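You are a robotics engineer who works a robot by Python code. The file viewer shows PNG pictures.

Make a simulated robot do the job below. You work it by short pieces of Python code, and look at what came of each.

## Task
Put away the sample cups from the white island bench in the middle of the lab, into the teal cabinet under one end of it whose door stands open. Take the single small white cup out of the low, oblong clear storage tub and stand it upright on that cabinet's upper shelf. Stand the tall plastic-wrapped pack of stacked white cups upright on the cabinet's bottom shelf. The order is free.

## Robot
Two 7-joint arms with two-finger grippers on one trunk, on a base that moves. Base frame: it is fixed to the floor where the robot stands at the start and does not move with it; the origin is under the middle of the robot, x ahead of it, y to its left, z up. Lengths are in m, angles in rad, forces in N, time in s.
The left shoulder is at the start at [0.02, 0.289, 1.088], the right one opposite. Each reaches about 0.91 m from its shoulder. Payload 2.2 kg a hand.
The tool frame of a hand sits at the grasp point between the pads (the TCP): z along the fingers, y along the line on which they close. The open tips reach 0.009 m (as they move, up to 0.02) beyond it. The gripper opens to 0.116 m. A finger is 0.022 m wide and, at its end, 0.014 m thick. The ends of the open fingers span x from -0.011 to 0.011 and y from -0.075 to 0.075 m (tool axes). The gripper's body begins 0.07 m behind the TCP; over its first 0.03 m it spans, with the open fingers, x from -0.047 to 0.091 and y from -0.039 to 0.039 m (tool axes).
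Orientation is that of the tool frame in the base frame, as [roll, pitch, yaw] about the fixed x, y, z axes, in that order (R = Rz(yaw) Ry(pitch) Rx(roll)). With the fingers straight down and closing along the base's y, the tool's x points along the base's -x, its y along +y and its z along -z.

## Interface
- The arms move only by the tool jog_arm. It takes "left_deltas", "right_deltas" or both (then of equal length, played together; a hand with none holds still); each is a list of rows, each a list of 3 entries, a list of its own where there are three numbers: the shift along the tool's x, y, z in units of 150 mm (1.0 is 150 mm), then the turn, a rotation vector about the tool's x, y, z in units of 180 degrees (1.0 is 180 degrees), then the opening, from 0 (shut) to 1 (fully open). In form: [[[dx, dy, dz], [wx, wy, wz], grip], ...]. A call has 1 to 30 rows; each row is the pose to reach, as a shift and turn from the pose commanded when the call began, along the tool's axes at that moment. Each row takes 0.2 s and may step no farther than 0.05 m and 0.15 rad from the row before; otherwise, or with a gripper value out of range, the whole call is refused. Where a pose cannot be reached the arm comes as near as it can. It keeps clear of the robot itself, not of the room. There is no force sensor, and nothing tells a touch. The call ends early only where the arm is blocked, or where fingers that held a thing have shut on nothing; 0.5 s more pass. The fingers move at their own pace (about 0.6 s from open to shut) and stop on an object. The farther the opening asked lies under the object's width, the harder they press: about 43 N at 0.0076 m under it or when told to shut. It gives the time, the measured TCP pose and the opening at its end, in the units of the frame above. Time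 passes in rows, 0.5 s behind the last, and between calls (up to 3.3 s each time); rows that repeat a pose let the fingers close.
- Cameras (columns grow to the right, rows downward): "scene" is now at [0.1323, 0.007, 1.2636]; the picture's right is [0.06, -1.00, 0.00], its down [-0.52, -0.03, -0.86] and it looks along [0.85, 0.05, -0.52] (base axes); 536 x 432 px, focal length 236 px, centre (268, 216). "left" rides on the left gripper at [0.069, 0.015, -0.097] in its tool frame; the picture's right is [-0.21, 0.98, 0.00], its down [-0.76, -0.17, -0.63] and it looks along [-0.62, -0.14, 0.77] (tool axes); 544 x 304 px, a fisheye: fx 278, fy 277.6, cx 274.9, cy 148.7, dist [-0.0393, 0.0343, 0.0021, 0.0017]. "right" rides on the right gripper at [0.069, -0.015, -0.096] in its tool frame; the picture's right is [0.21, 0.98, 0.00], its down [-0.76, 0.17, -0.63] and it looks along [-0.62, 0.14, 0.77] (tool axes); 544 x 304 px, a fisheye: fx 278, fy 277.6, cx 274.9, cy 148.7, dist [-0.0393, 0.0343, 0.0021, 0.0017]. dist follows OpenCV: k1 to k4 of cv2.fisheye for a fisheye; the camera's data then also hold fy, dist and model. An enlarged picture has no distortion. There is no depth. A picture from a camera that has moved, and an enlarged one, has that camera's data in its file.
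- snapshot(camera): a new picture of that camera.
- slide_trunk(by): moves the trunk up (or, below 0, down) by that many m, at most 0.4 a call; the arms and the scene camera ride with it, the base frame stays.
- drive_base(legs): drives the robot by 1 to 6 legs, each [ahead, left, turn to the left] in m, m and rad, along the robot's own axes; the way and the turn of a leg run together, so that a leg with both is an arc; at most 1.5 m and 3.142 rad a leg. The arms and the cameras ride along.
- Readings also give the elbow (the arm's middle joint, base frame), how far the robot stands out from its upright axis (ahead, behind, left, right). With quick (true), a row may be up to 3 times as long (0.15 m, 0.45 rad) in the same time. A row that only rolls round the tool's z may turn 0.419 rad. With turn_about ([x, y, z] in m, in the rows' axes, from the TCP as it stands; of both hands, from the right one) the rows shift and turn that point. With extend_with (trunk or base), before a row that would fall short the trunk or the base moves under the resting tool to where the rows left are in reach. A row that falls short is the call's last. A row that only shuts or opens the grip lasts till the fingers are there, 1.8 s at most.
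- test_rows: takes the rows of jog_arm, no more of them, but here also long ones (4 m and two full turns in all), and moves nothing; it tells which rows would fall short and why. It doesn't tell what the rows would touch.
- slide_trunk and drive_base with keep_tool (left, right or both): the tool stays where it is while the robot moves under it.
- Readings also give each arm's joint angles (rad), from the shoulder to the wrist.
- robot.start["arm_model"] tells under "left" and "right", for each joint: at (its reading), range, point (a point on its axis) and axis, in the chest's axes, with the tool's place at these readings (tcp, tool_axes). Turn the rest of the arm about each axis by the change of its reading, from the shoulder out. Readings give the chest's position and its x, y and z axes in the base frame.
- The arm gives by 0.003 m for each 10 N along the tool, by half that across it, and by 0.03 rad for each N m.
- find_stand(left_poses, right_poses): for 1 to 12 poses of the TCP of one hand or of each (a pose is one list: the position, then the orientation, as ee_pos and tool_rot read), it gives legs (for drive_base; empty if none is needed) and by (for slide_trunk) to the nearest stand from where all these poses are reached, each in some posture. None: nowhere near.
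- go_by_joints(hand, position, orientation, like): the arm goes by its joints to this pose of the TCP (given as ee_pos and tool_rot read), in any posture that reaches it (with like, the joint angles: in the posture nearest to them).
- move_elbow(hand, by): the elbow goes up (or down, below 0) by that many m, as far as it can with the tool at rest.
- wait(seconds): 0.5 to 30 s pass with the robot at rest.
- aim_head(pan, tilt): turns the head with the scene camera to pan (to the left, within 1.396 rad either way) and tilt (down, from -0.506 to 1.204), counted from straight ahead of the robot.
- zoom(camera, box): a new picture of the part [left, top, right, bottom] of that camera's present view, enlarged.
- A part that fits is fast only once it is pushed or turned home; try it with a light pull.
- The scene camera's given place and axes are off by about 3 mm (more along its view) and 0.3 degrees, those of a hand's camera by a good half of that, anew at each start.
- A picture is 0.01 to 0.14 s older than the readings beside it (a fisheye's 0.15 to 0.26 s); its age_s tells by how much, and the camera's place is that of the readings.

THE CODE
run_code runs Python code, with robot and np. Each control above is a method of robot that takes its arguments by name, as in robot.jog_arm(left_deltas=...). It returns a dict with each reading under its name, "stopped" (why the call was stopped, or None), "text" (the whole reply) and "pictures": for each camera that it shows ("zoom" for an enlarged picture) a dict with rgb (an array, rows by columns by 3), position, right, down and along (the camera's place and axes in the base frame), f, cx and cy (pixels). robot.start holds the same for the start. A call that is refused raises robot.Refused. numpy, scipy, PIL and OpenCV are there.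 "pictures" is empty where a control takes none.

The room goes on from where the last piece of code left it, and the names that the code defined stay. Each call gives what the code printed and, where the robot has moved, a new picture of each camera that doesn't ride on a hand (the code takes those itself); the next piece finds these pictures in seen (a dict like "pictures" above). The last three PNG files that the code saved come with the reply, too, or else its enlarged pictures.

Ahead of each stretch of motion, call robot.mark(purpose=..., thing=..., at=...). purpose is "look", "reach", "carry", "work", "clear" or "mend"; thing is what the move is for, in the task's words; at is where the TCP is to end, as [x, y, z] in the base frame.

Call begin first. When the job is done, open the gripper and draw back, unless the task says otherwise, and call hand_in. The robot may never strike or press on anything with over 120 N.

Request:
begin()

```text
The code runs in /workdir/runs/start0.
t: 0.0
left_ee_pos: [0.5165, 0.3374, 1.197]
left_tool_rot: [-3.14, -0.001, -3.141]
left_grip_width: 0.1145
left_joint angles: [2.786, 0.082, -0.024, 1.335, -0.07, -1.445, -0.042]
left_elbow: [0.1758, 0.3186, 1.4192]
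right_ee_pos: [0.3994, -0.0427, 1.2325]
right_tool_rot: [-3.139, 0.001, 3.141]
right_grip_width: 0.1145
right_joint angles: [2.913, -0.054, 0.658, 1.433, -0.098, -1.492, 0.661]
right_elbow: [0.1257, -0.251, 1.4361]
trunk travel left (down, up): [-0.232, 0.258]
robot x, y, heading: [-0.0015, -0.0023, -0.001]
stands out: [0.564, 0.294, 0.413, 0.352]
chest position: [0.0033, 0.0016, 1.087]
chest axes: [[1.0, 0.0, -0.0033], [0.0, 1.0, -0.0014], [0.0033, 0.0014, 1.0]]
head pan, tilt: [0.059, 0.541]
at 0 s; pictures: scene
```

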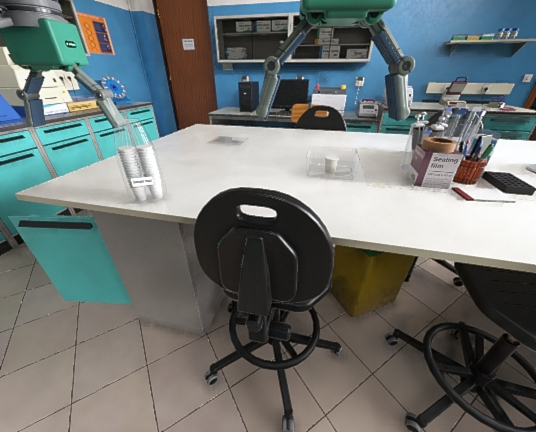

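```python
import json
s=robot.start
for k,v in s.items():
    if k not in ('pictures','text'): print(k, v)
p=s['pictures']['scene']
print({k:v for k,v in p.items() if k!='rgb'})
from PIL import Image
Image.fromarray(p['rgb']).resize((1608,1296),Image.LANCZOS).save('a.png')
z=robot.zoom(camera='scene',box=[0,100,230,340])
z2=robot.zoom(camera='scene',box=[280,120,390,200])
Image.fromarray(z['pictures']['zoom']['rgb']).save('b.png')
Image.fromarray(z2['pictures']['zoom']['rgb']).save('c.png')
print({k:v for k,v in z['pictures']['zoom'].items() if k!='rgb'}, z['pictures']['zoom']['rgb'].shape)
print({k:v for k,v in z2['pictures']['zoom'].items() if k!='rgb'}, z2['pictures']['zoom']['rgb'].shape)
```

```text
stopped None
t 0.0
left_ee_pos [0.5165, 0.3374, 1.197]
left_tool_rot [-3.14, -0.001, -3.141]
left_grip_width 0.1145
left_joint angles [2.786, 0.082, -0.024, 1.335, -0.07, -1.445, -0.042]
left_elbow [0.1758, 0.3186, 1.4192]
right_ee_pos [0.3994, -0.0427, 1.2325]
right_tool_rot [-3.139, 0.001, 3.141]
right_grip_width 0.1145
right_joint angles [2.913, -0.054, 0.658, 1.433, -0.098, -1.492, 0.661]
right_elbow [0.1257, -0.251, 1.4361]
trunk travel left (down, up) [-0.232, 0.258]
robot x, y, heading [-0.0015, -0.0023, -0.001]
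stands out [0.564, 0.294, 0.413, 0.352]
chest position [0.0033, 0.0016, 1.087]
chest axes [[1.0, 0.0, -0.0033], [0.0, 1.0, -0.0014], [0.0033, 0.0014, 1.0]]
head pan, tilt [0.059, 0.541]
arm_model {'left': {'at': [2.78485, 0.0829, -0.02356, 1.33448, -0.07034, -1.44583, -0.04259], 'range': [[-1.15192, 2.96706], [-0.40143, 2.56563], [-2.56563, 2.56563], [0.03491, 2.51327], [-2.86234, 2.86234], [-2.00713, 2.00713], [-3.00197, 3.00197]], 'point': [[0.0164, 0.2142, 0.0014], [0.0164, 0.2871, 0.0015], [0.0541, 0.296, 0.1036], [0.1712, 0.3175, 0.331], [0.2815, 0.3244, 0.3491], [0.5082, 0.3341, 0.3219], [0.5085, 0.3342, 0.2669]], 'axis': [[0.0, -1.0, -0.0014], [-0.9382, -0.0005, 0.3461], [-0.3449, -0.0815, -0.9351], [-0.0508, 0.9964, -0.0681], [-0.992, -0.0424, 0.1191], [0.0425, -0.9991, -0.0016], [-0.0055, -0.0018, 1.0]], 'slides': [False, False, False, False, False, False, False], 'tcp': [0.5093, 0.3345, 0.1143], 'tool_axes': [[-1.0, 0.0, -0.0055], [0.0, 1.0, 0.0018], [0.0055, 0.0018, -1.0]]}, 'right': {'at': [2.91365, -0.05428, 0.65851, 1.43344, -0.09826, -1.49278, 0.66165], 'range': [[-1.15192, 2.96706], [-0.40143, 2.56563], [-2.56563, 2.56563], [0.03491, 2.51327], [-2.86234, 2.86234], [-2.00713, 2.00713], [-3.00197, 3.00197]], 'point': [[0.0164, -0.2171, 0.0008], [0.0164, -0.2901, 0.0007], [0.0407, -0.2843, 0.107], [0.1212, -0.2516, 0.3486], [0.2094, -0.1867, 0.3718], [0.3892, -0.0467, 0.3553], [0.3896, -0.0466, 0.3003]], 'axis': [[0.0, -1.0, -0.0014], [0.9749, 0.0003, -0.2227], [0.2224, 0.053, 0.9735], [-0.6062, 0.7896, 0.0955], [0.7869, 0.6128, -0.0724], [0.6146, -0.7889, 0.0023], [0.0058, 0.0016, -1.0]], 'slides': [False, False, False, False, False, False, False], 'tcp': [0.3904, -0.0464, 0.1477], 'tool_axes': [[-1.0, -0.0002, -0.0058], [-0.0002, 1.0, 0.0016], [0.0058, 0.0016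, -1.0]]}}
{'position': array([0.1323, 0.007 , 1.2636]), 'right': array([ 0.0586, -0.9983,  0.0012]), 'down': array([-0.5163, -0.0313, -0.8558]), 'along': array([ 0.8544,  0.0496, -0.5173]), 'f': 235.9, 'cx': 268.0, 'cy': 216.0, 'age_s': 0.115}
{'position': array([0.1323, 0.007 , 1.2636]), 'right': array([ 0.0586, -0.9983,  0.0012]), 'down': array([-0.5163, -0.0313, -0.8558]), 'along': array([ 0.8544,  0.0496, -0.5173]), 'f': 424.6, 'cx': 482.4, 'cy': 208.8, 'age_s': 0.115} (432, 536, 3)
{'position': array([0.1323, 0.007 , 1.2636]), 'right': array([ 0.0586, -0.9983,  0.0012]), 'down': array([-0.5163, -0.0313, -0.8558]), 'along': array([ 0.8544,  0.0496, -0.5173]), 'f': 1149.4, 'cx': -58.5, 'cy': 488.9, 'age_s': 0.115} (432, 536, 3)
at 0 s; pictures: a.png, b.png, c.png
```

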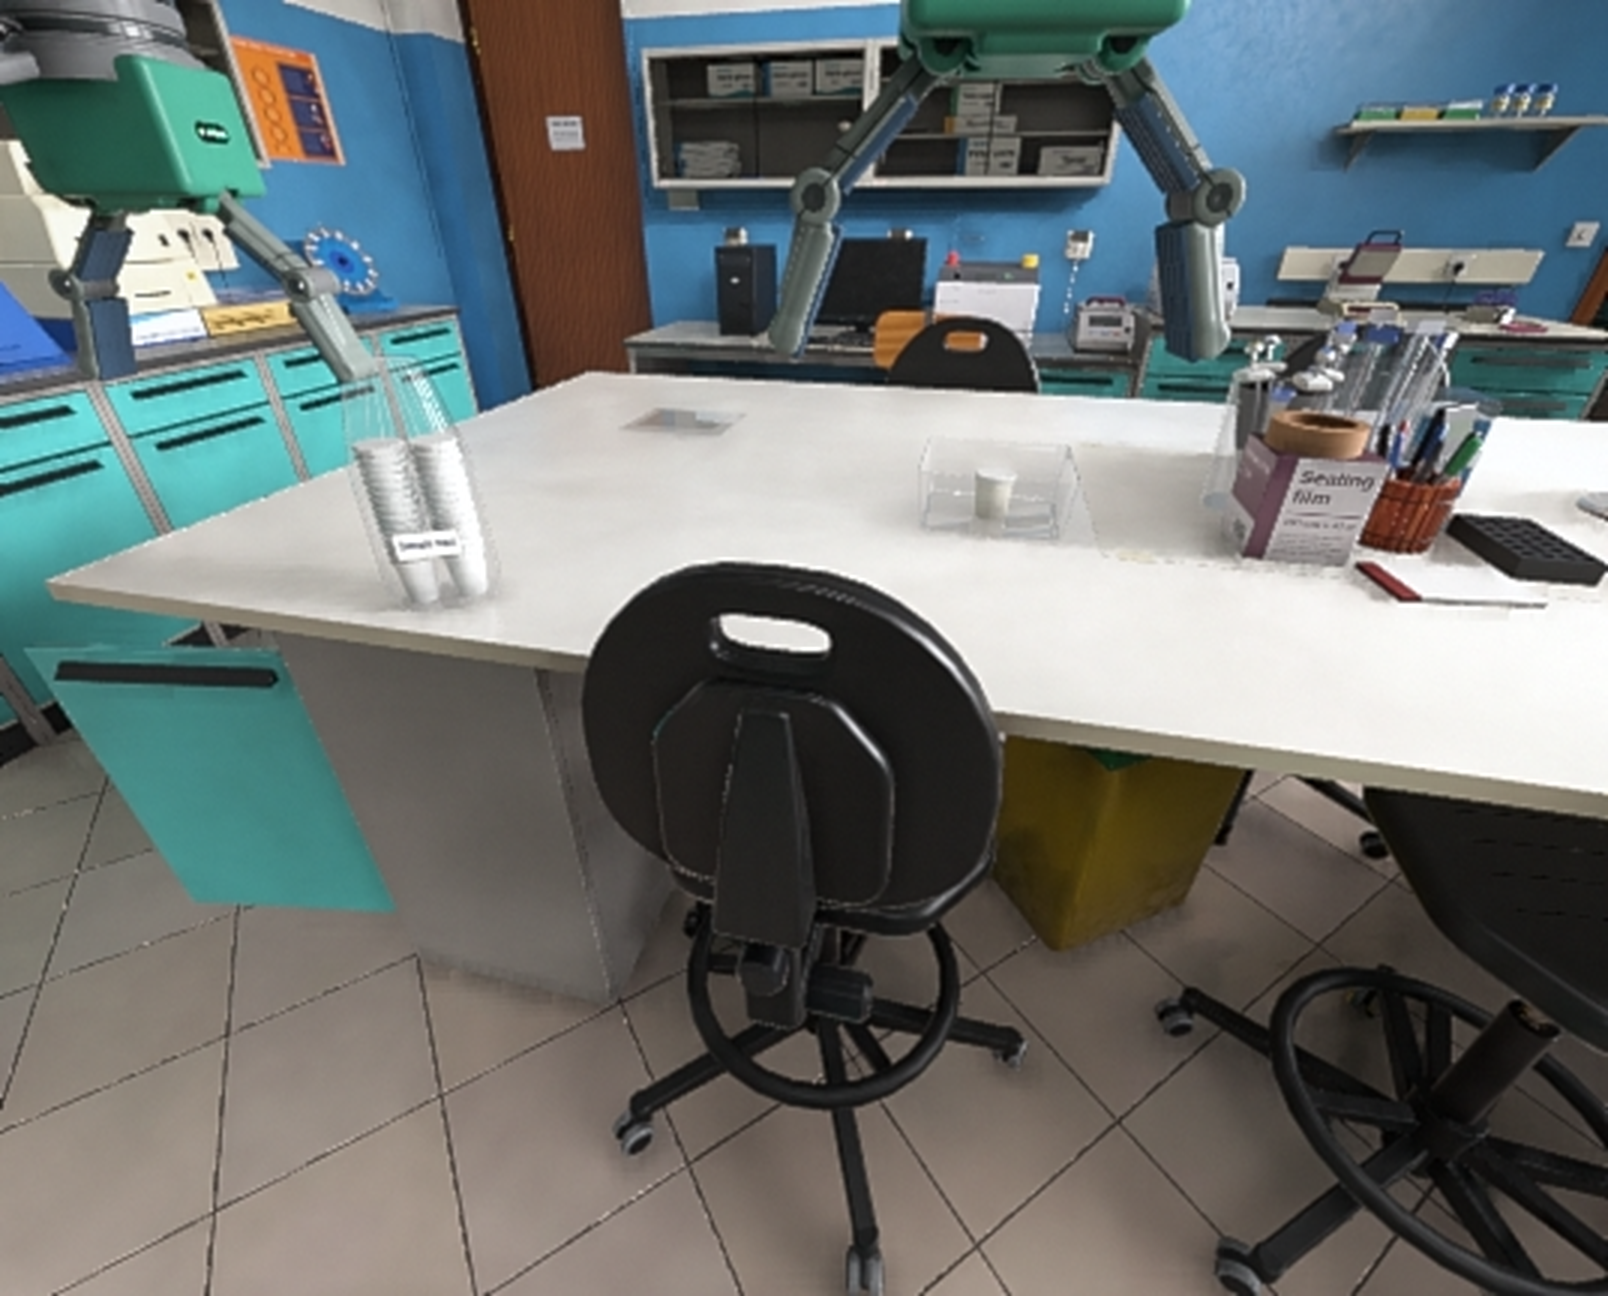

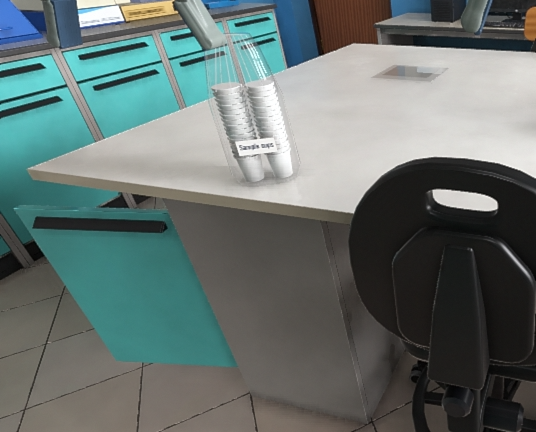

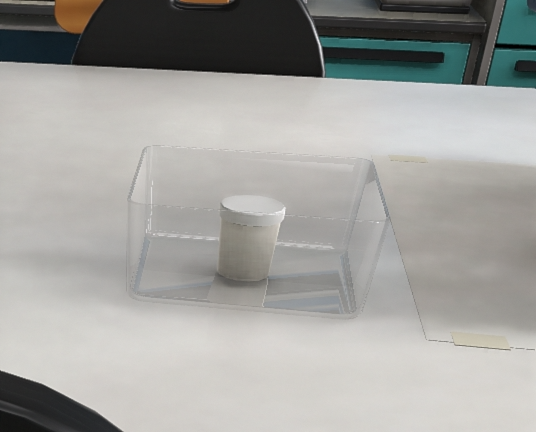

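```python
from scipy.spatial.transform import Rotation as Rot
import cv2
np.set_printoptions(precision=4,suppress=True)
def ray(p,u,v):
    if p.get('dist') is not None:
        K=np.array([[p['f'],0,p['cx']],[0,p['fy'],p['cy']],[0,0,1]])
        x,y=cv2.fisheye.undistortPoints(np.array([[[u,v]]],float),K,np.array(p['dist'],float)).ravel()
    else:
        x,y=(u-p['cx'])/p['f'],(v-p['cy'])/p['f']
    d=np.array(p['along'])+x*np.array(p['right'])+y*np.array(p['down'])
    return np.array(p['position']),d/np.linalg.norm(d)
def atz(p,u,v,z):
    o,d=ray(p,u,v); return o+d*(z-o[2])/d[2]
def proj(p,X):
    d=np.array(X,float)-p['position']; c=np.array([d@p['right'],d@p['down'],d@p['along']])
    if p.get('dist') is not None:
        K=np.array([[p['f'],0,p['cx']],[0,p['fy'],p['cy']],[0,0,1]])
        return cv2.fisheye.projectPoints(c.reshape(1,1,3),np.zeros(3),np.zeros(3),K,np.array(p['dist'],float))[0].ravel()
    return np.array([p['cx']+p['f']*c[0]/c[2],p['cy']+p['f']*c[1]/c[2]])
def tri(obs):
    A=np.zeros((3,3));b=np.zeros(3)
    for p,u,v in obs:
        o,d=ray(p,u,v);M=np.eye(3)-np.outer(d,d);A+=M;b+=M@o
    X=np.linalg.solve(A,b)
    return X,[np.round(proj(p,X)-[u,v],1) for p,u,v in obs]
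P0=p; Z0a=z['pictures']['zoom']; Z0b=z2['pictures']['zoom']
for n,(u,v) in dict(cab1=(418,958),cab2=(607,1003),w1=(633,1150),w2=(862,1295),w3=(1012,1065),w4=(693,935),w5=(1175,1035),w6=(1240,1295),bin=(1058,950),lcab=(45,745)).items():
    print(n,atz(P0,u/3,v/3,0))
for zz in (0.8,0.85,0.9):
  print(zz)
  for n,(u,v) in dict(c1=(50,580),e1=(583,655),e2=(1003,712),e3=(1600,795),c2=(590,372),pack=(445,602),cup=(990,518)).items():
    print(n,atz(P0,u/3,v/3,zz))
zs={}
for n,b in dict(pack=[100,110,190,210],cup=[310,148,354,182],chair=[185,180,345,340]).items():
    zs[n]=robot.zoom(camera='scene',box=b)['pictures']['zoom']
    Image.fromarray(zs[n]['rgb']).resize((1072,864),Image.LANCZOS).save(n+'.png')
Z0=zs
```

```text
cab1 [0.9762 0.8284 0.    ]
cab2 [0.9051 0.4231 0.    ]
w1 [0.6649 0.3088 0.    ]
w2 [ 0.5088 -0.0521  0.    ]
w3 [ 0.8344 -0.3175  0.    ]
w4 [1.0616 0.2898 0.    ]
w5 [ 0.9058 -0.6229  0.    ]
w6 [ 0.5394 -0.5709 -0.    ]
bin [ 1.0708 -0.4544  0.    ]
lcab [ 1.5646  2.2246 -0.    ]
0.8
c1 [1.0264 1.1929 0.8   ]
e1 [0.8645 0.3251 0.8   ]
e2 [ 0.7752 -0.1755  0.8   ]
e3 [ 0.6757 -0.7146  0.8   ]
c2 [2.7491 0.9238 0.8   ]
pack [0.993  0.5666 0.8   ]
cup [ 1.3753 -0.2598  0.8   ]
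0.85
c1 [0.93  1.065 0.85 ]
e1 [0.7855 0.2908 0.85  ]
e2 [ 0.7058 -0.1558  0.85  ]
e3 [ 0.6171 -0.6368  0.85  ]
c2 [2.4668 0.8249 0.85  ]
pack [0.9002 0.5063 0.85  ]
cup [ 1.2412 -0.231   0.85  ]
0.9
c1 [0.8336 0.9371 0.9   ]
e1 [0.7066 0.2565 0.9   ]
e2 [ 0.6365 -0.1361  0.9   ]
e3 [ 0.5585 -0.5589  0.9   ]
c2 [2.1846 0.726  0.9   ]
pack [0.8073 0.4459 0.9   ]
cup [ 1.1072 -0.2022  0.9   ]
at 0 s; pictures: pack.png, cup.png, chair.png
```

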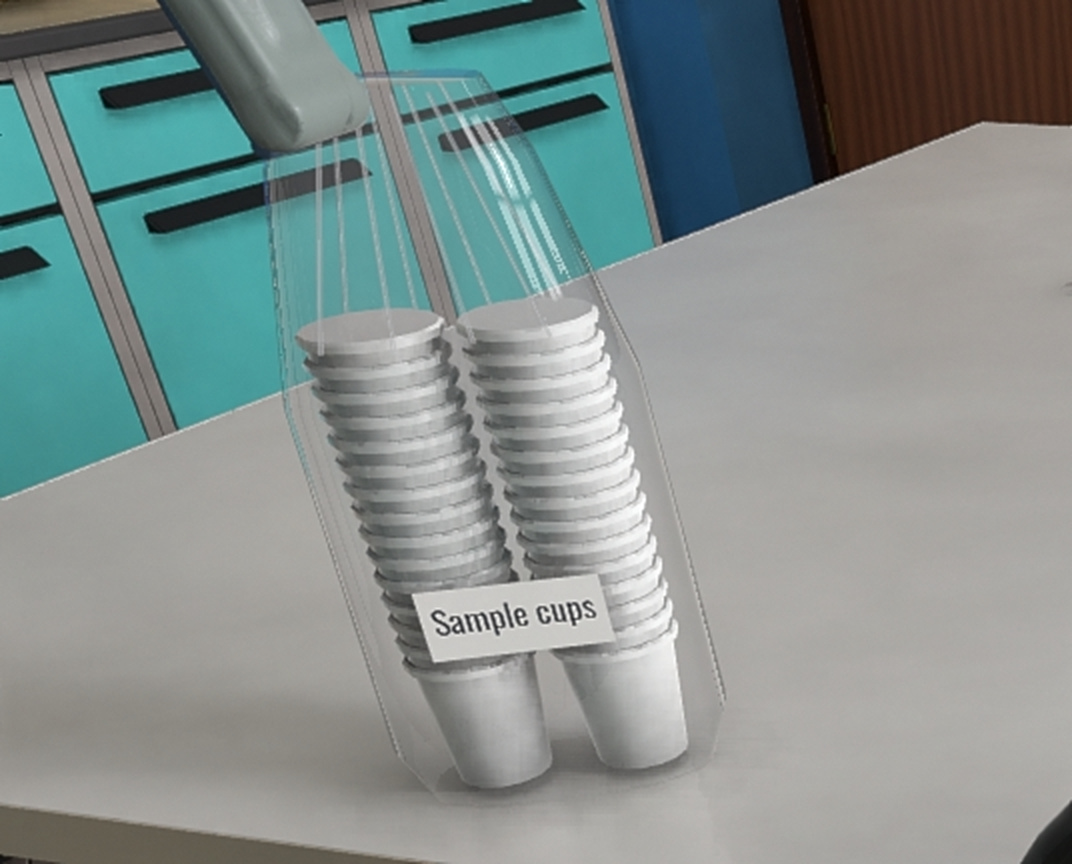

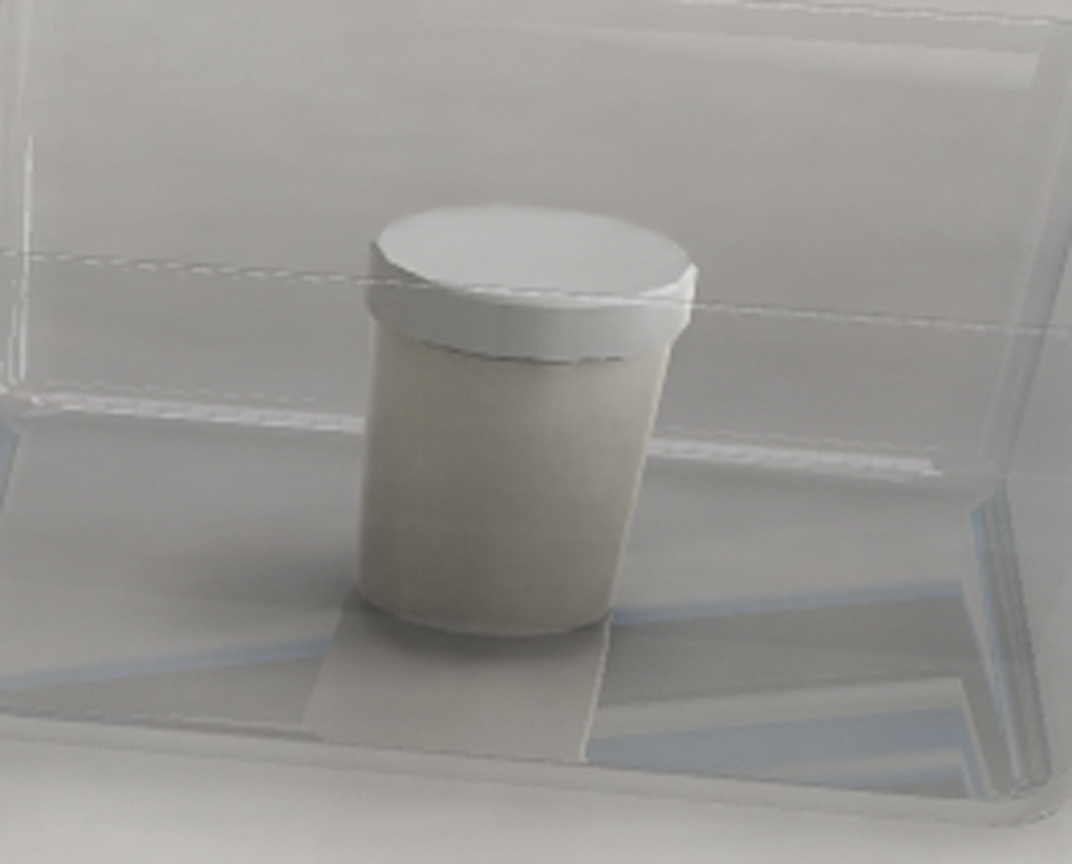

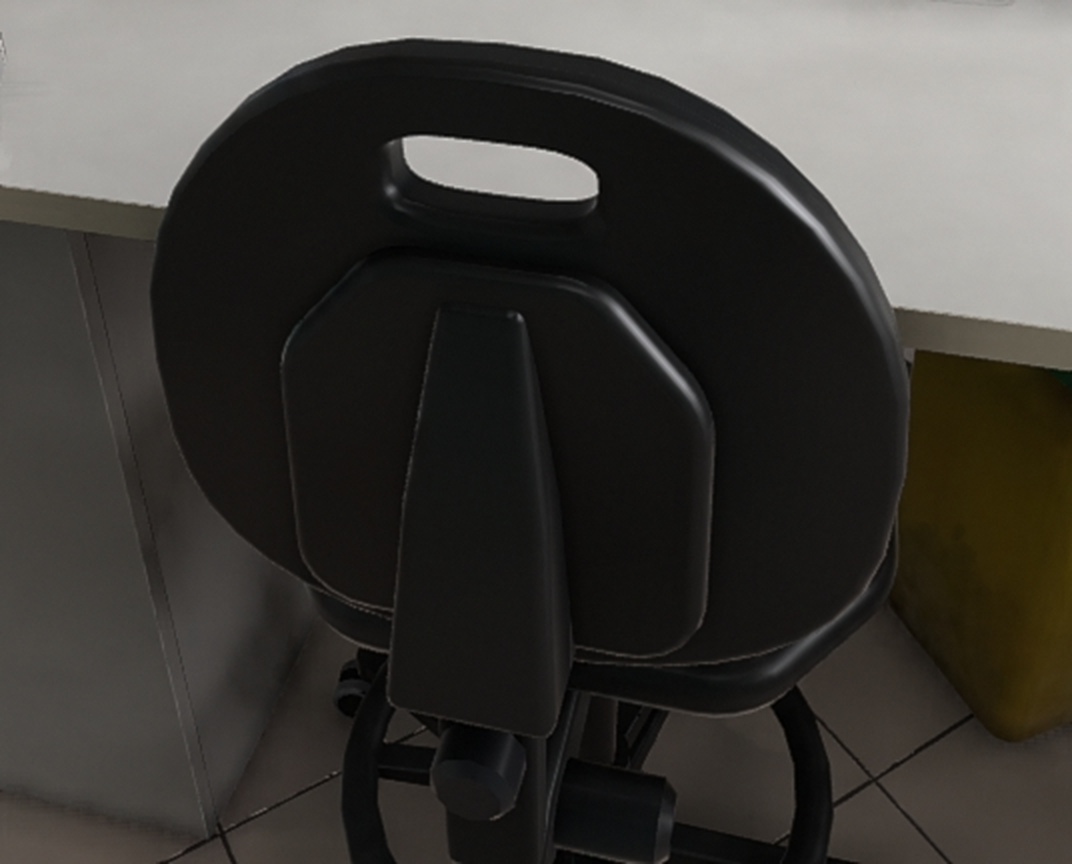

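```python
def save(p,n,k=2):
    im=Image.fromarray(p['rgb']); im.resize((im.width*k,im.height*k),Image.LANCZOS).save(n+'.png')
def snap(c,n=None,k=2):
    p=robot.snapshot(camera=c)['pictures'][c]
    if n: save(p,n,k)
    return p
def zoom(c,b,n=None,k=2):
    p=robot.zoom(camera=c,box=[int(x) for x in b])['pictures']['zoom']
    if n: save(p,n,k)
    return p
L0=snap('left','l',3);R0=snap('right','r',3)
print({k:v for k,v in L0.items() if k!='rgb'})
print({k:v for k,v in R0.items() if k!='rgb'})
```

```text
{'position': array([0.4492, 0.3515, 1.2917]), 'right': array([ 0.2169,  0.9762, -0.0013]), 'down': array([ 0.7573, -0.1675,  0.6312]), 'along': array([ 0.616 , -0.138 , -0.7756]), 'f': 278.0, 'cx': 274.9, 'cy': 148.7, 'fy': 277.6, 'dist': array([-0.0393,  0.0343,  0.0021,  0.0017]), 'model': 'fisheye', 'age_s': 0.199}
{'position': array([ 0.3307, -0.0577,  1.3286]), 'right': array([-0.2151,  0.9766, -0.0022]), 'down': array([0.7564, 0.1681, 0.6322]), 'along': array([ 0.6177,  0.1343, -0.7748]), 'f': 278.0, 'cx': 274.9, 'cy': 148.7, 'fy': 277.6, 'dist': array([-0.0393,  0.0343,  0.0021,  0.0017]), 'model': 'fisheye', 'age_s': 0.21}
at 0 s; pictures: l.png, r.png
```

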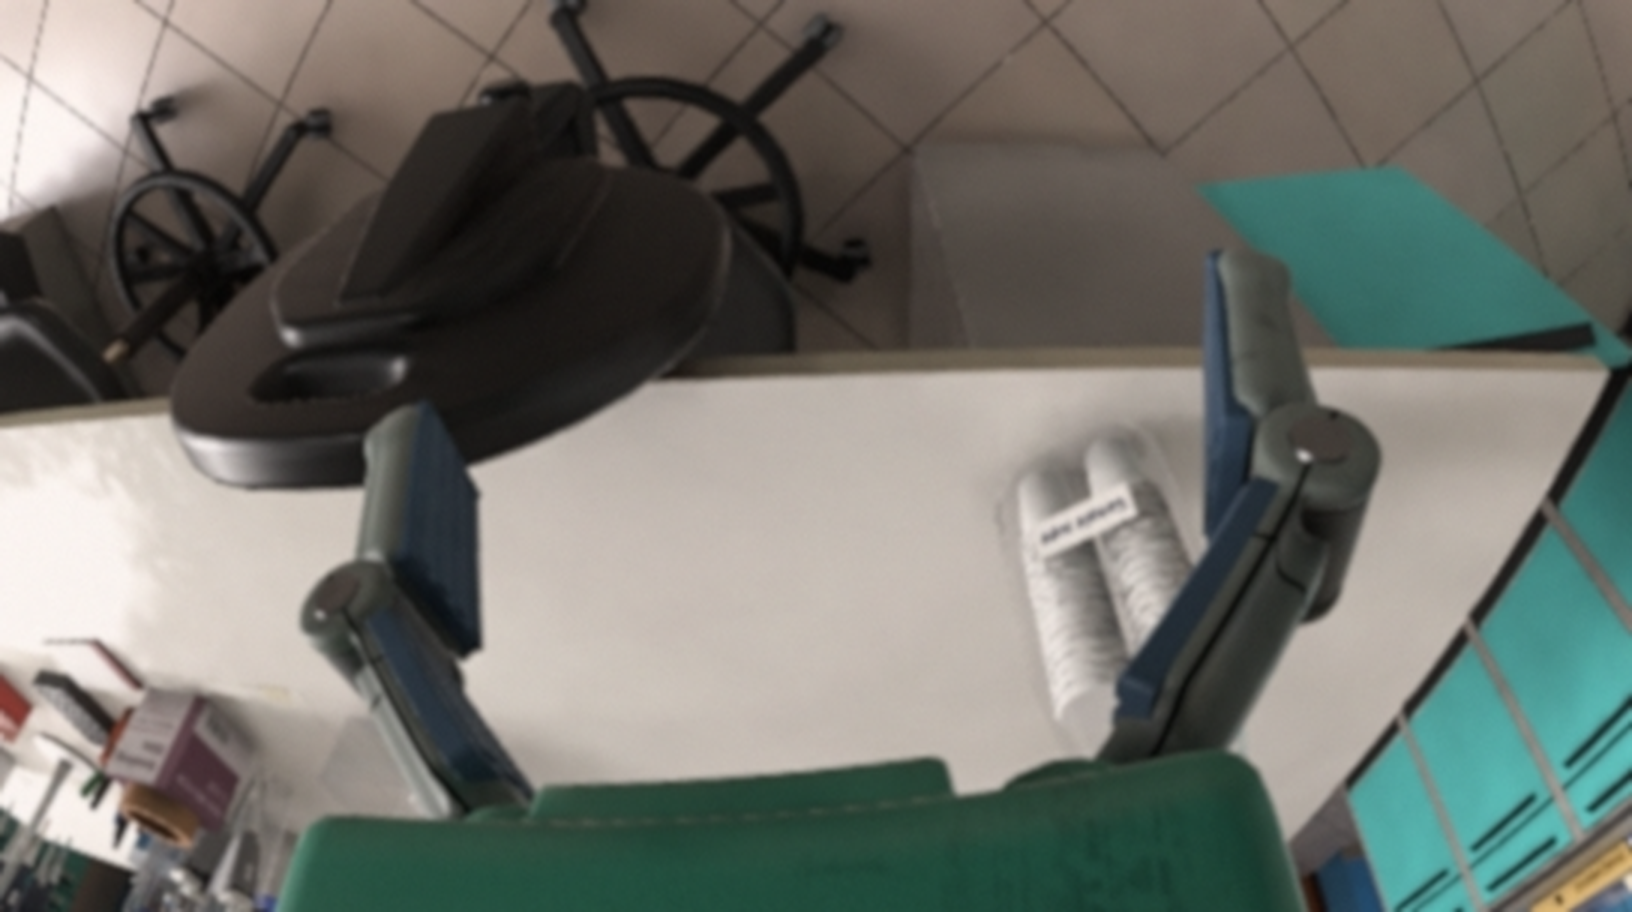

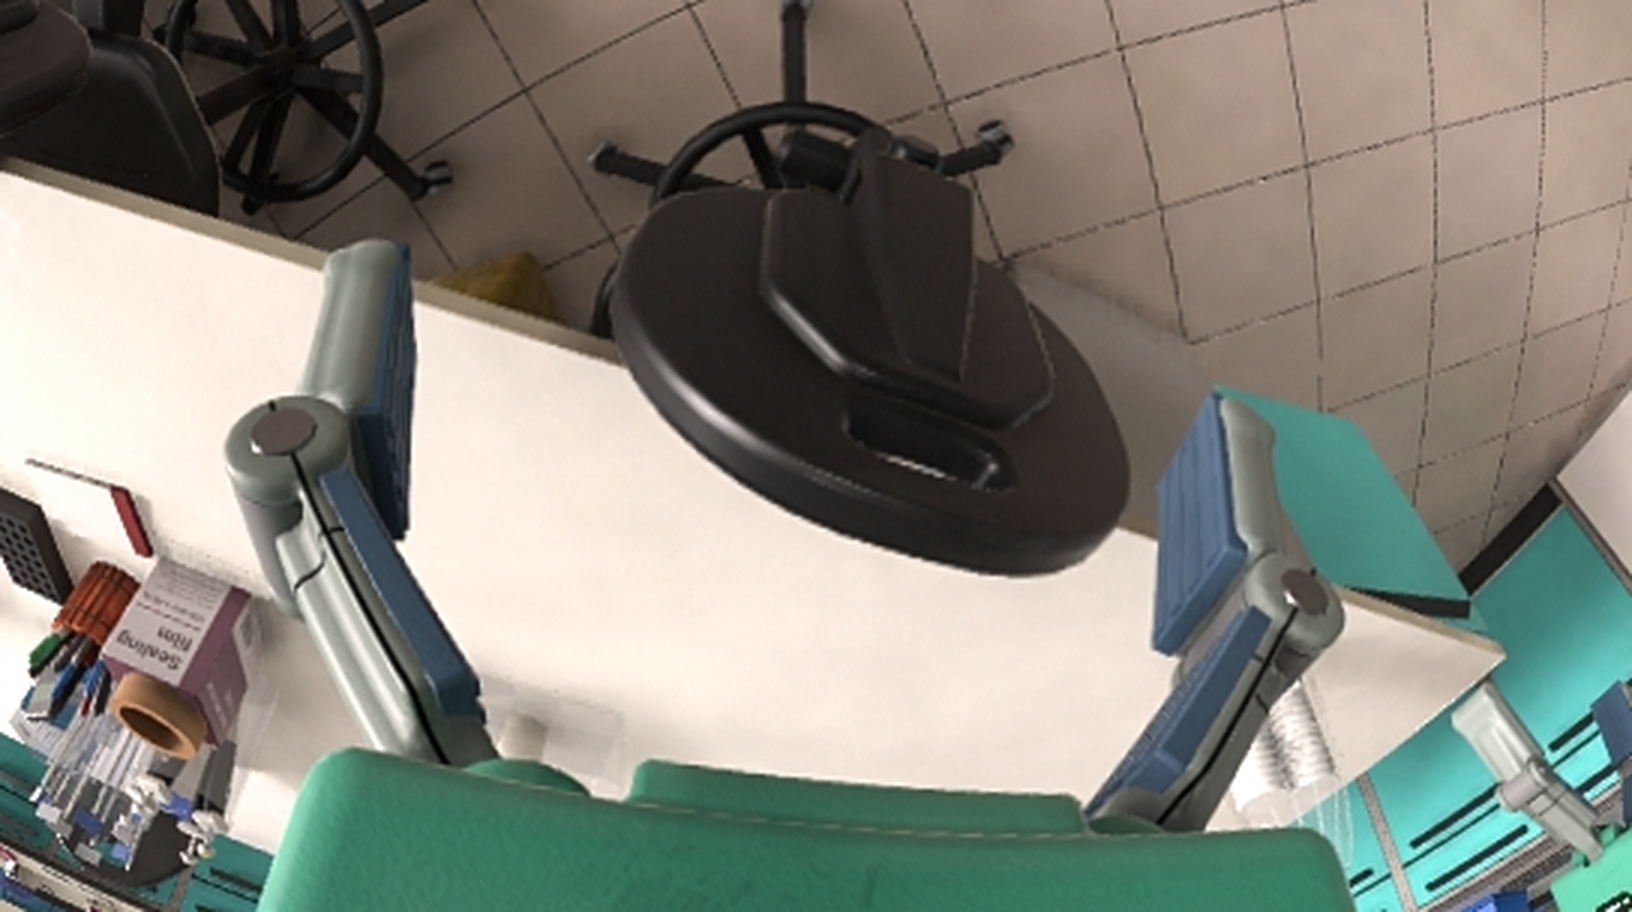

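```python
def T(*a): return tri([(p,u/k,v/k) for p,u,v,k in a])
print('corner',T((P0,48,581,3),(L0,1610,371,3),(R0,1505,656,3)))
print('redpad',T((P0,1357,565,3),(L0,140,685,3),(R0,151,555,3)))
print('door bot hinge',T((P0,395,911,3),(L0,1196,187,3),(R0,1213,386,3)))
print('door bot out',T((P0,194,902,3),(L0,1398,166,3),(R0,1354,420,3)))
print('label TL',T((Z0['pack'],412,594,2),(L0,1136,513,3)))
print('label BR',T((Z0['pack'],614,641,2),(L0,1035,526,3)))
print('label TR',T((Z0['pack'],598,575,2),(L0,1044,557,3)))
print('label BL',T((Z0['pack'],433,661,2),(L0,1126,485,3)))
print('chair spine top L',T((Z0['chair'],441,308,2),(R0,961,378,3)))
print('chair spine bot L',T((Z0['chair'],388,703,2),(R0,970,185,3),(L0,520,101,3)))
print('chair spine bot R',T((Z0['chair'],553,735,2),(R0,860,150,3),(L0,436,115,3)))
print('box bl',T((P0,1264,558,3),(R0,231,584,3),(L0,196,695,3)))
```

```text
corner (array([0.8111, 0.9061, 0.909 ]), [array([1.4, 0.4]), array([ 0.6, -0.5]), array([0.4, 0.4])])
redpad (array([ 0.9388, -0.6049,  0.9136]), [array([0.4, 0.2]), array([-0.2,  1. ]), array([ 0.8, -0.8])])
door bot hinge (array([0.971 , 0.8214, 0.1524]), [array([ 0.8, -0.4]), array([ 0.5, -0.8]), array([0. , 0.1])])
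door bot out (array([0.9724, 1.2205, 0.1419]), [array([1.2, 0.1]), array([ 0.4, -0.9]), array([0.3, 0.8])])
label TL (array([0.7578, 0.4466, 0.9991]), [array([ 1.6, -1.3]), array([ 0.4, -0.8])])
label BR (array([0.7833, 0.396 , 0.9716]), [array([ 0.7, -0.7]), array([ 0.2, -0.4])])
label TR (array([0.7836, 0.3962, 0.9959]), [array([-0. ,  0.1]), array([-0.,  0.])])
label BL (array([0.7616, 0.4486, 0.973 ]), [array([ 2.4, -1.9]), array([ 0.6, -1.1])])
chair spine top L (array([0.5813, 0.0801, 0.9307]), [array([2.1, 1. ]), array([1. , 0.6])])
chair spine bot L (array([0.5381, 0.1064, 0.7192]), [array([5.6, 0.4]), array([1.4, 1.7]), array([ 0.3, -1.6])])
chair spine bot R (array([0.534 , 0.0226, 0.7005]), [array([6.9, 4.4]), array([3.6, 1.1]), array([-0.4,  1.3])])
box bl (array([ 0.9624, -0.5112,  0.9082]), [array([0.5, 0.6]), array([0.8, 0.3]), array([-0.3,  0.5])])
at 0 s; pictures: none, as the robot has not moved
```

```python
def height(p,u,v,xy):
    o,d=ray(p,u,v); t=((np.array(xy)[:2]-o[:2])@d[:2])/(d[:2]@d[:2]); return o+t*d
H=0.903
th=-0.182
A=np.array([np.cos(th),np.sin(th),0]);B=np.array([-np.sin(th),np.cos(th),0]);UP=np.array([0,0,1.])
def ab(X): return np.array([X@A,X@B,X[2]])
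def W(a,b,z): return a*A+b*B+z*UP
nl=atz(Z0b,130,298,H);nr=atz(Z0b,357,319,H)
print('tub bottom',ab(nl),ab(nr),ab(atz(Z0b,148,235,H)),ab(atz(Z0b,347,250,H)))
print(height(Z0b,128,200,nl),height(Z0b,388,221,nr))
for zz in (0.99,1.0):
  print([ab(atz(Z0b,u,v,zz)) for u,v in [(128,200),(388,221),(147,146),(372,158)]])
c=Z0['cup']
bl=atz(c,358,585,H+.003);br=atz(c,611,603,H+.003);cc=(bl+br)/2
print('cup',cc,ab(cc),np.linalg.norm(bl-br),height(c,535,255,cc))
zt=height(c,535,255,cc)[2]
print(np.linalg.norm(atz(c,372,245,zt)-atz(c,697,270,zt)))
print('door top',T((Z0a,13,207,1),(L0,1632,365,3)),height(Z0a,13,207,[0.9724,1.2205]),height(Z0a,170,212,[0.971,0.8214]))
k=Z0['pack']
p1=atz(k,505,762,H);p2=atz(k,643,745,H);print('pack',p1,p2,np.linalg.norm(p1-p2))
print(height(k,370,328,p1),height(k,528,316,p2),height(k,400,74,(p1+p2)/2))
zt=height(k,370,328,p1)[2];print(np.linalg.norm(atz(k,296,338,zt)-atz(k,444,320,zt)))
d=zoom('scene',[0,190,120,260],'door')
d2=zoom('right',[130,205,230,270],'tubr')
d3=zoom('scene',[370,240,536,432],'ch2')
```

```text
tub bottom [1.0461 0.0931 0.903 ] [ 1.0449 -0.0886  0.903 ] [1.2117 0.0928 0.903 ] [ 1.2136 -0.0898  0.903 ]
[ 1.0466 -0.0892  0.9857] [ 1.0091 -0.2839  0.9846]
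[array([1.0313, 0.1006, 0.99  ]), array([ 1.0262, -0.0941,  0.99  ]), array([1.1988, 0.1007, 0.99  ]), array([ 1.2063, -0.0952,  0.99  ])]
[array([0.9984, 0.0981, 1.    ]), array([ 0.9934, -0.0895,  1.    ]), array([1.1597, 0.0981, 1.    ]), array([ 1.1669, -0.0906,  1.    ])]
cup [ 0.8713 -0.2292  0.906 ] [ 0.8984 -0.0677  0.906 ] 0.06846521741765293 [ 0.8725 -0.2253  1.0043]
0.0815841804099445
door top (array([1.0039, 1.2603, 0.6992]), [array([ 5.4, -0.6]), array([ 1.9, -1.4])]) [0.9676 1.2238 0.7203] [0.9711 0.8213 0.7186]
pack [0.4511 0.1603 0.903 ] [0.465  0.0992 0.903 ] 0.06266369246922951
[0.4447 0.1724 1.121 ] [0.4573 0.1211 1.1214] [0.4503 0.1473 1.203 ]
0.04757489008611944
at 0 s; pictures: door.png, tubr.png, ch2.png
```

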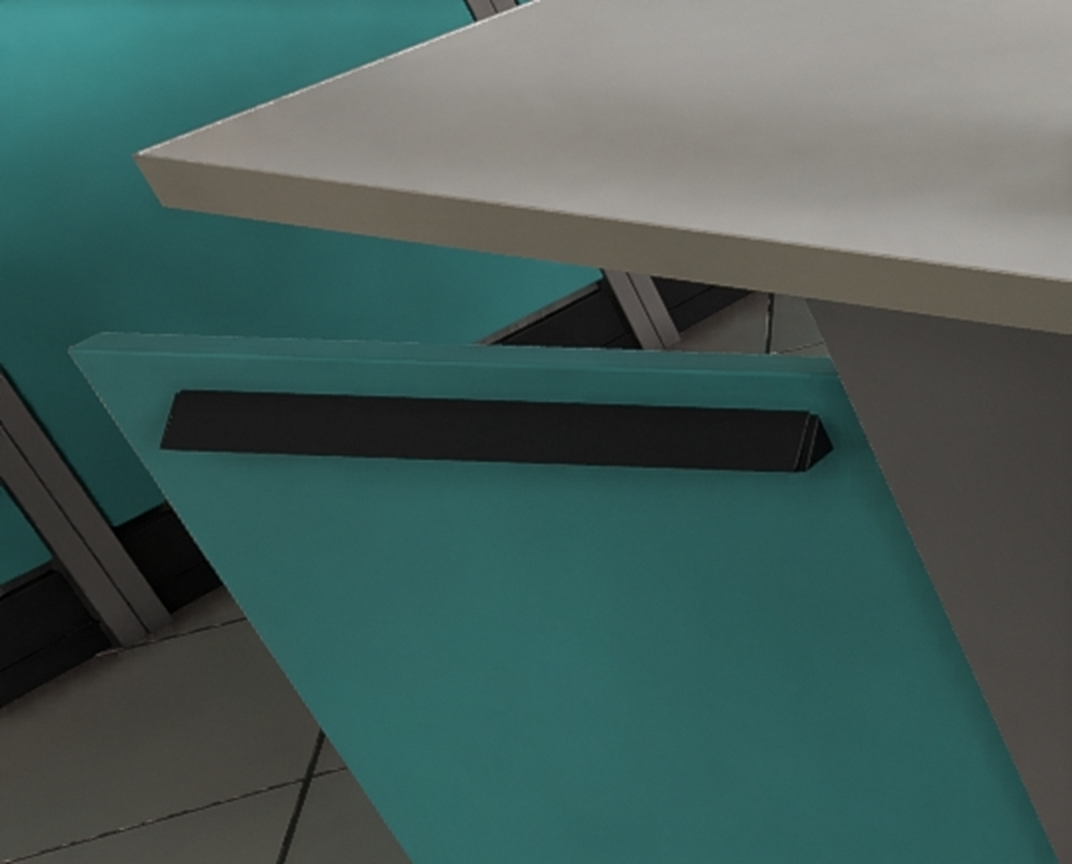

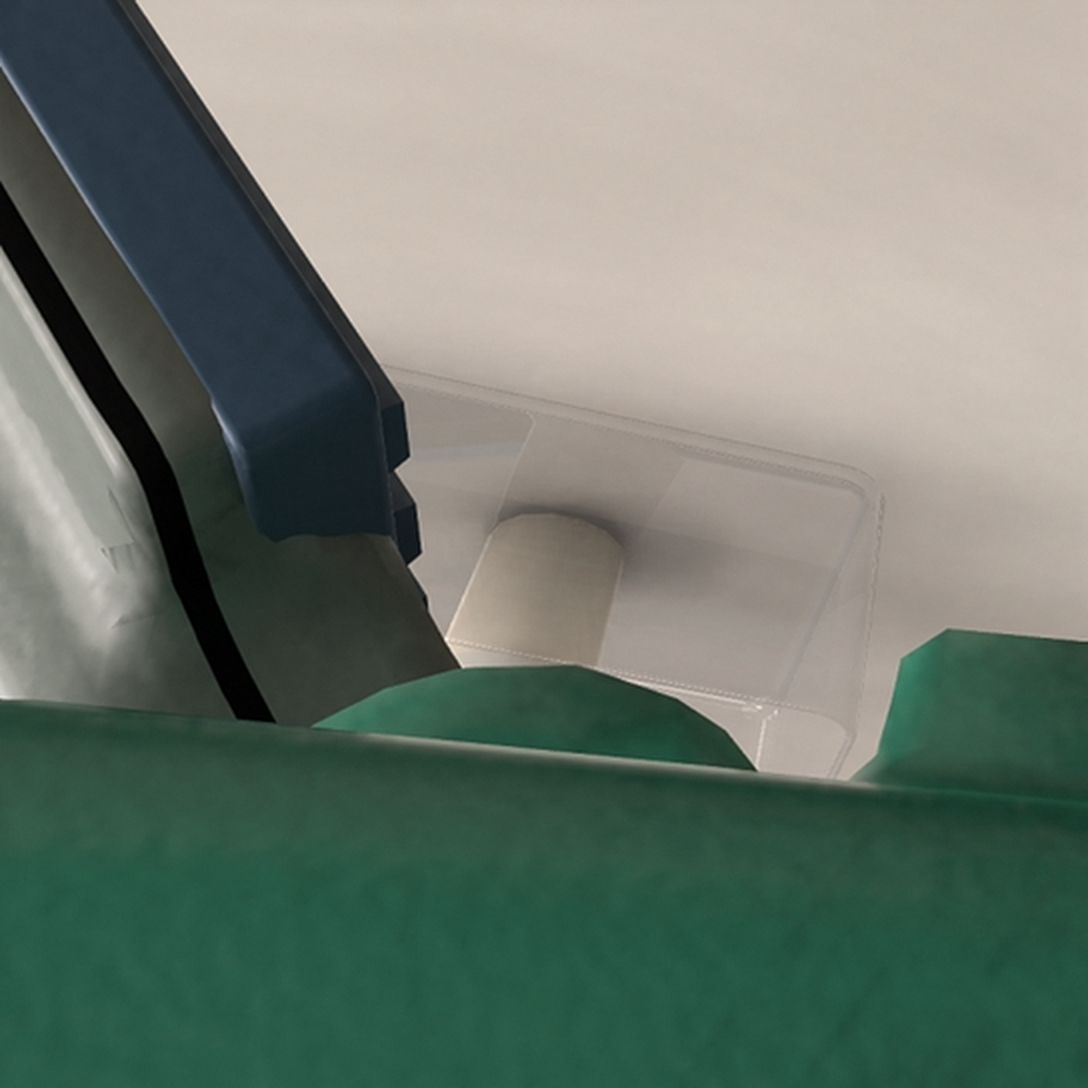

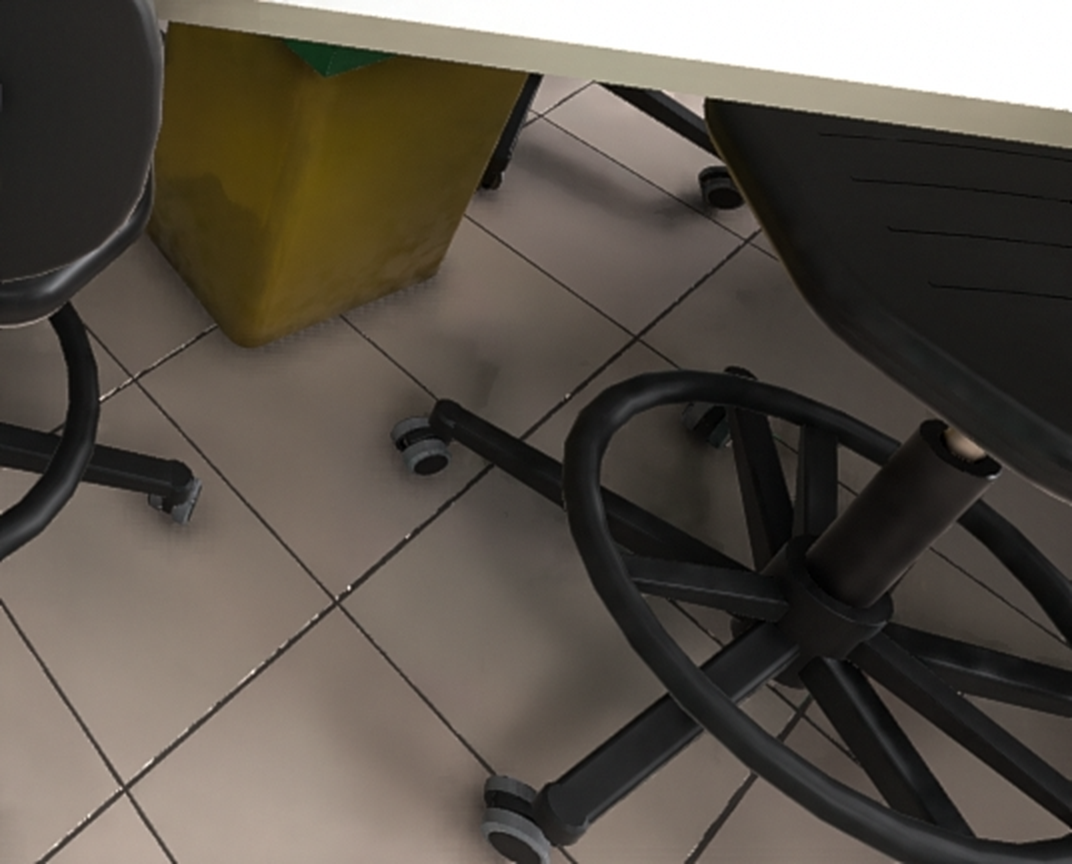

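```python
def K2(p,k=2):
    q=dict(p);q['f']=p['f']*k;q['cx']=p['cx']*k;q['cy']=p['cy']*k
    if 'fy' in p:q['fy']=p['fy']*k
    return q
c=K2(Z0['cup'])
bl=atz(c,358,585,H+.003);br=atz(c,611,603,H+.003);cc=(bl+br)/2
print('cup',cc,ab(cc),np.linalg.norm(bl-br),height(c,535,255,cc))
zt=height(c,535,255,cc)[2]
print(np.linalg.norm(atz(c,372,245,zt)-atz(c,697,270,zt)))
k=K2(Z0['pack'])
p1=atz(k,505,762,H);p2=atz(k,643,745,H);print('pack',p1,p2,np.linalg.norm(p1-p2),ab(p1),ab(p2))
print(height(k,370,328,p1),height(k,528,316,p2),height(k,400,74,(p1+p2)/2))
zt=height(k,370,328,p1)[2];print(np.linalg.norm(atz(k,296,338,zt)-atz(k,444,320,zt)))
print('tub corner',T((Z0b,130,298,1),(d2,870,474,2)), T((Z0b,128,200,1),(d2,852,722,2)))
print('cup front',T((Z0['cup'],490,636,2),(d2,562,515,2)))
g1=zoom('scene',[0,0,140,130],'g1');g2=zoom('scene',[250,0,430,130],'g2')
print(proj(K2(g1),L0['position']))
```

```text
cup [ 1.1033 -0.2002  0.906 ] [1.1213 0.0028 0.906 ] 0.043151612412589364 [ 1.1032 -0.2006  0.9663]
0.053570746600784876
pack [0.8179 0.4744 0.903 ] [0.8356 0.4276 0.903 ] 0.050116499164068275 [0.7185 0.6146 0.903 ] [0.7444 0.5718 0.903 ]
[0.8177 0.4747 1.0716] [0.8357 0.4275 1.0718] [0.83   0.4458 1.1525]
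0.04569141959152018
tub corner (array([ 1.0293, -0.0998,  0.9083]), [array([4.6, 1.5]), array([5.7, 2.7])]) (array([ 1.0205, -0.0894,  0.9926]), [array([3.7, 1.5]), array([4.8, 2.5])])
cup front (array([ 1.0713, -0.1977,  0.9099]), [array([6.5, 1.6]), array([3.3, 1.3])])
[-84.8886 297.2457]
at 0 s; pictures: g1.png, g2.png
```

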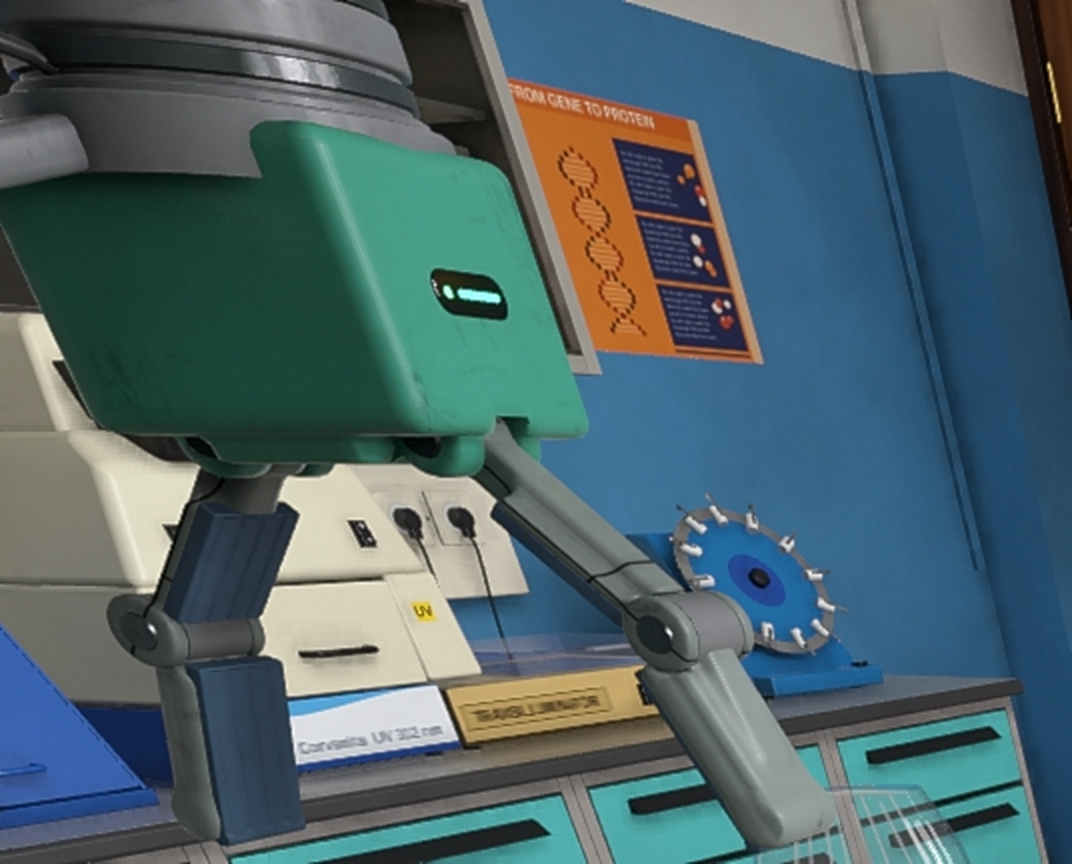

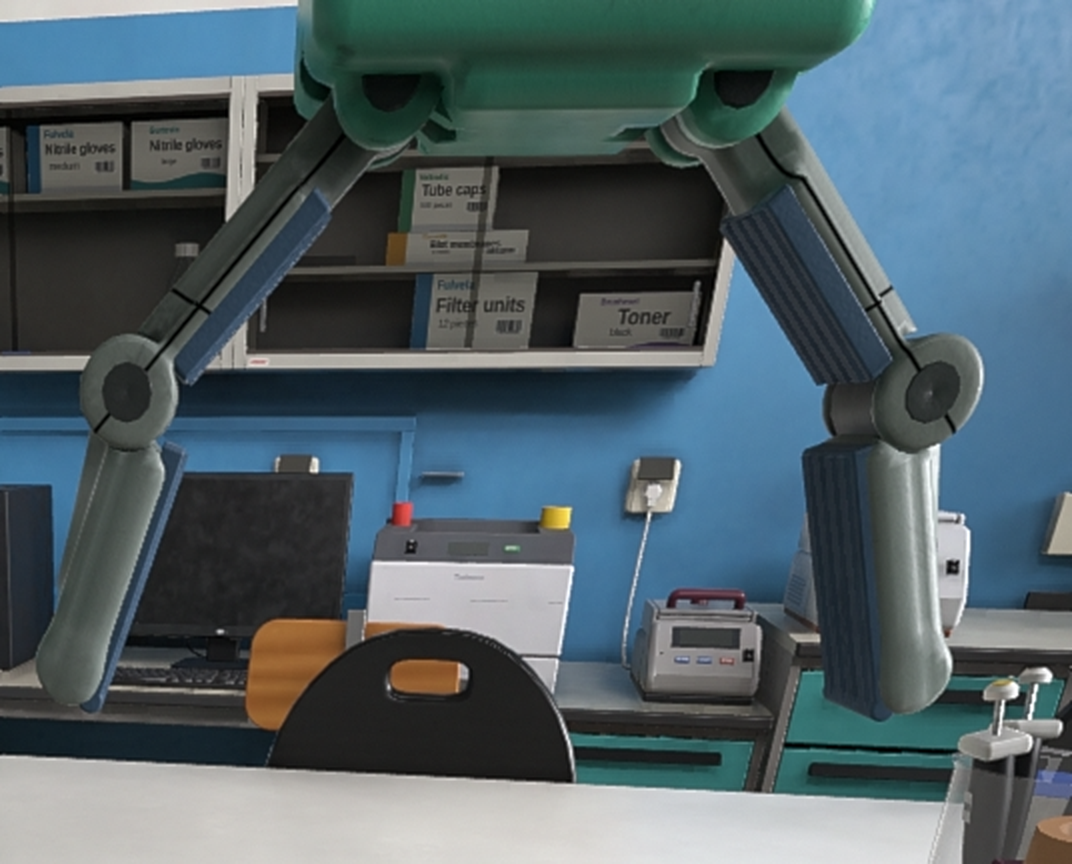

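```python
robot.mark(purpose='look',thing='way to the teal cabinet',at=s['right_ee_pos'])
r=robot.aim_head(pan=1.35,tilt=0.65)
print(r['text'])
P1=r['pictures']['scene'] if r['pictures'] else snap('scene')
save(P1,'a',3)
```

```text
t: 1.9
left_ee_pos: [0.5169, 0.3376, 1.1972]
left_tool_rot: [-3.14, -0.001, -3.141]
left_grip_width: 0.1145
left_joint angles: [2.782, 0.084, -0.023, 1.33, -0.07, -1.449, -0.044]
left_elbow: [0.1747, 0.32, 1.419]
right_ee_pos: [0.3998, -0.0425, 1.2321]
right_tool_rot: [-3.139, -0.001, 3.141]
right_grip_width: 0.1145
right_joint angles: [2.911, -0.056, 0.658, 1.431, -0.098, -1.494, 0.661]
right_elbow: [0.1272, -0.2496, 1.4363]
trunk travel left (down, up): [-0.232, 0.258]
robot x, y, heading: [-0.0015, -0.0023, -0.001]
stands out: [0.565, 0.294, 0.413, 0.352]
chest position: [0.0033, 0.0017, 1.087]
chest axes: [[1.0, 0.0, -0.0033], [0.0, 1.0, -0.0014], [0.0033, 0.0014, 1.0]]
head pan, tilt: [1.349, 0.651]
at 2 s; pictures: scene, a.png
```

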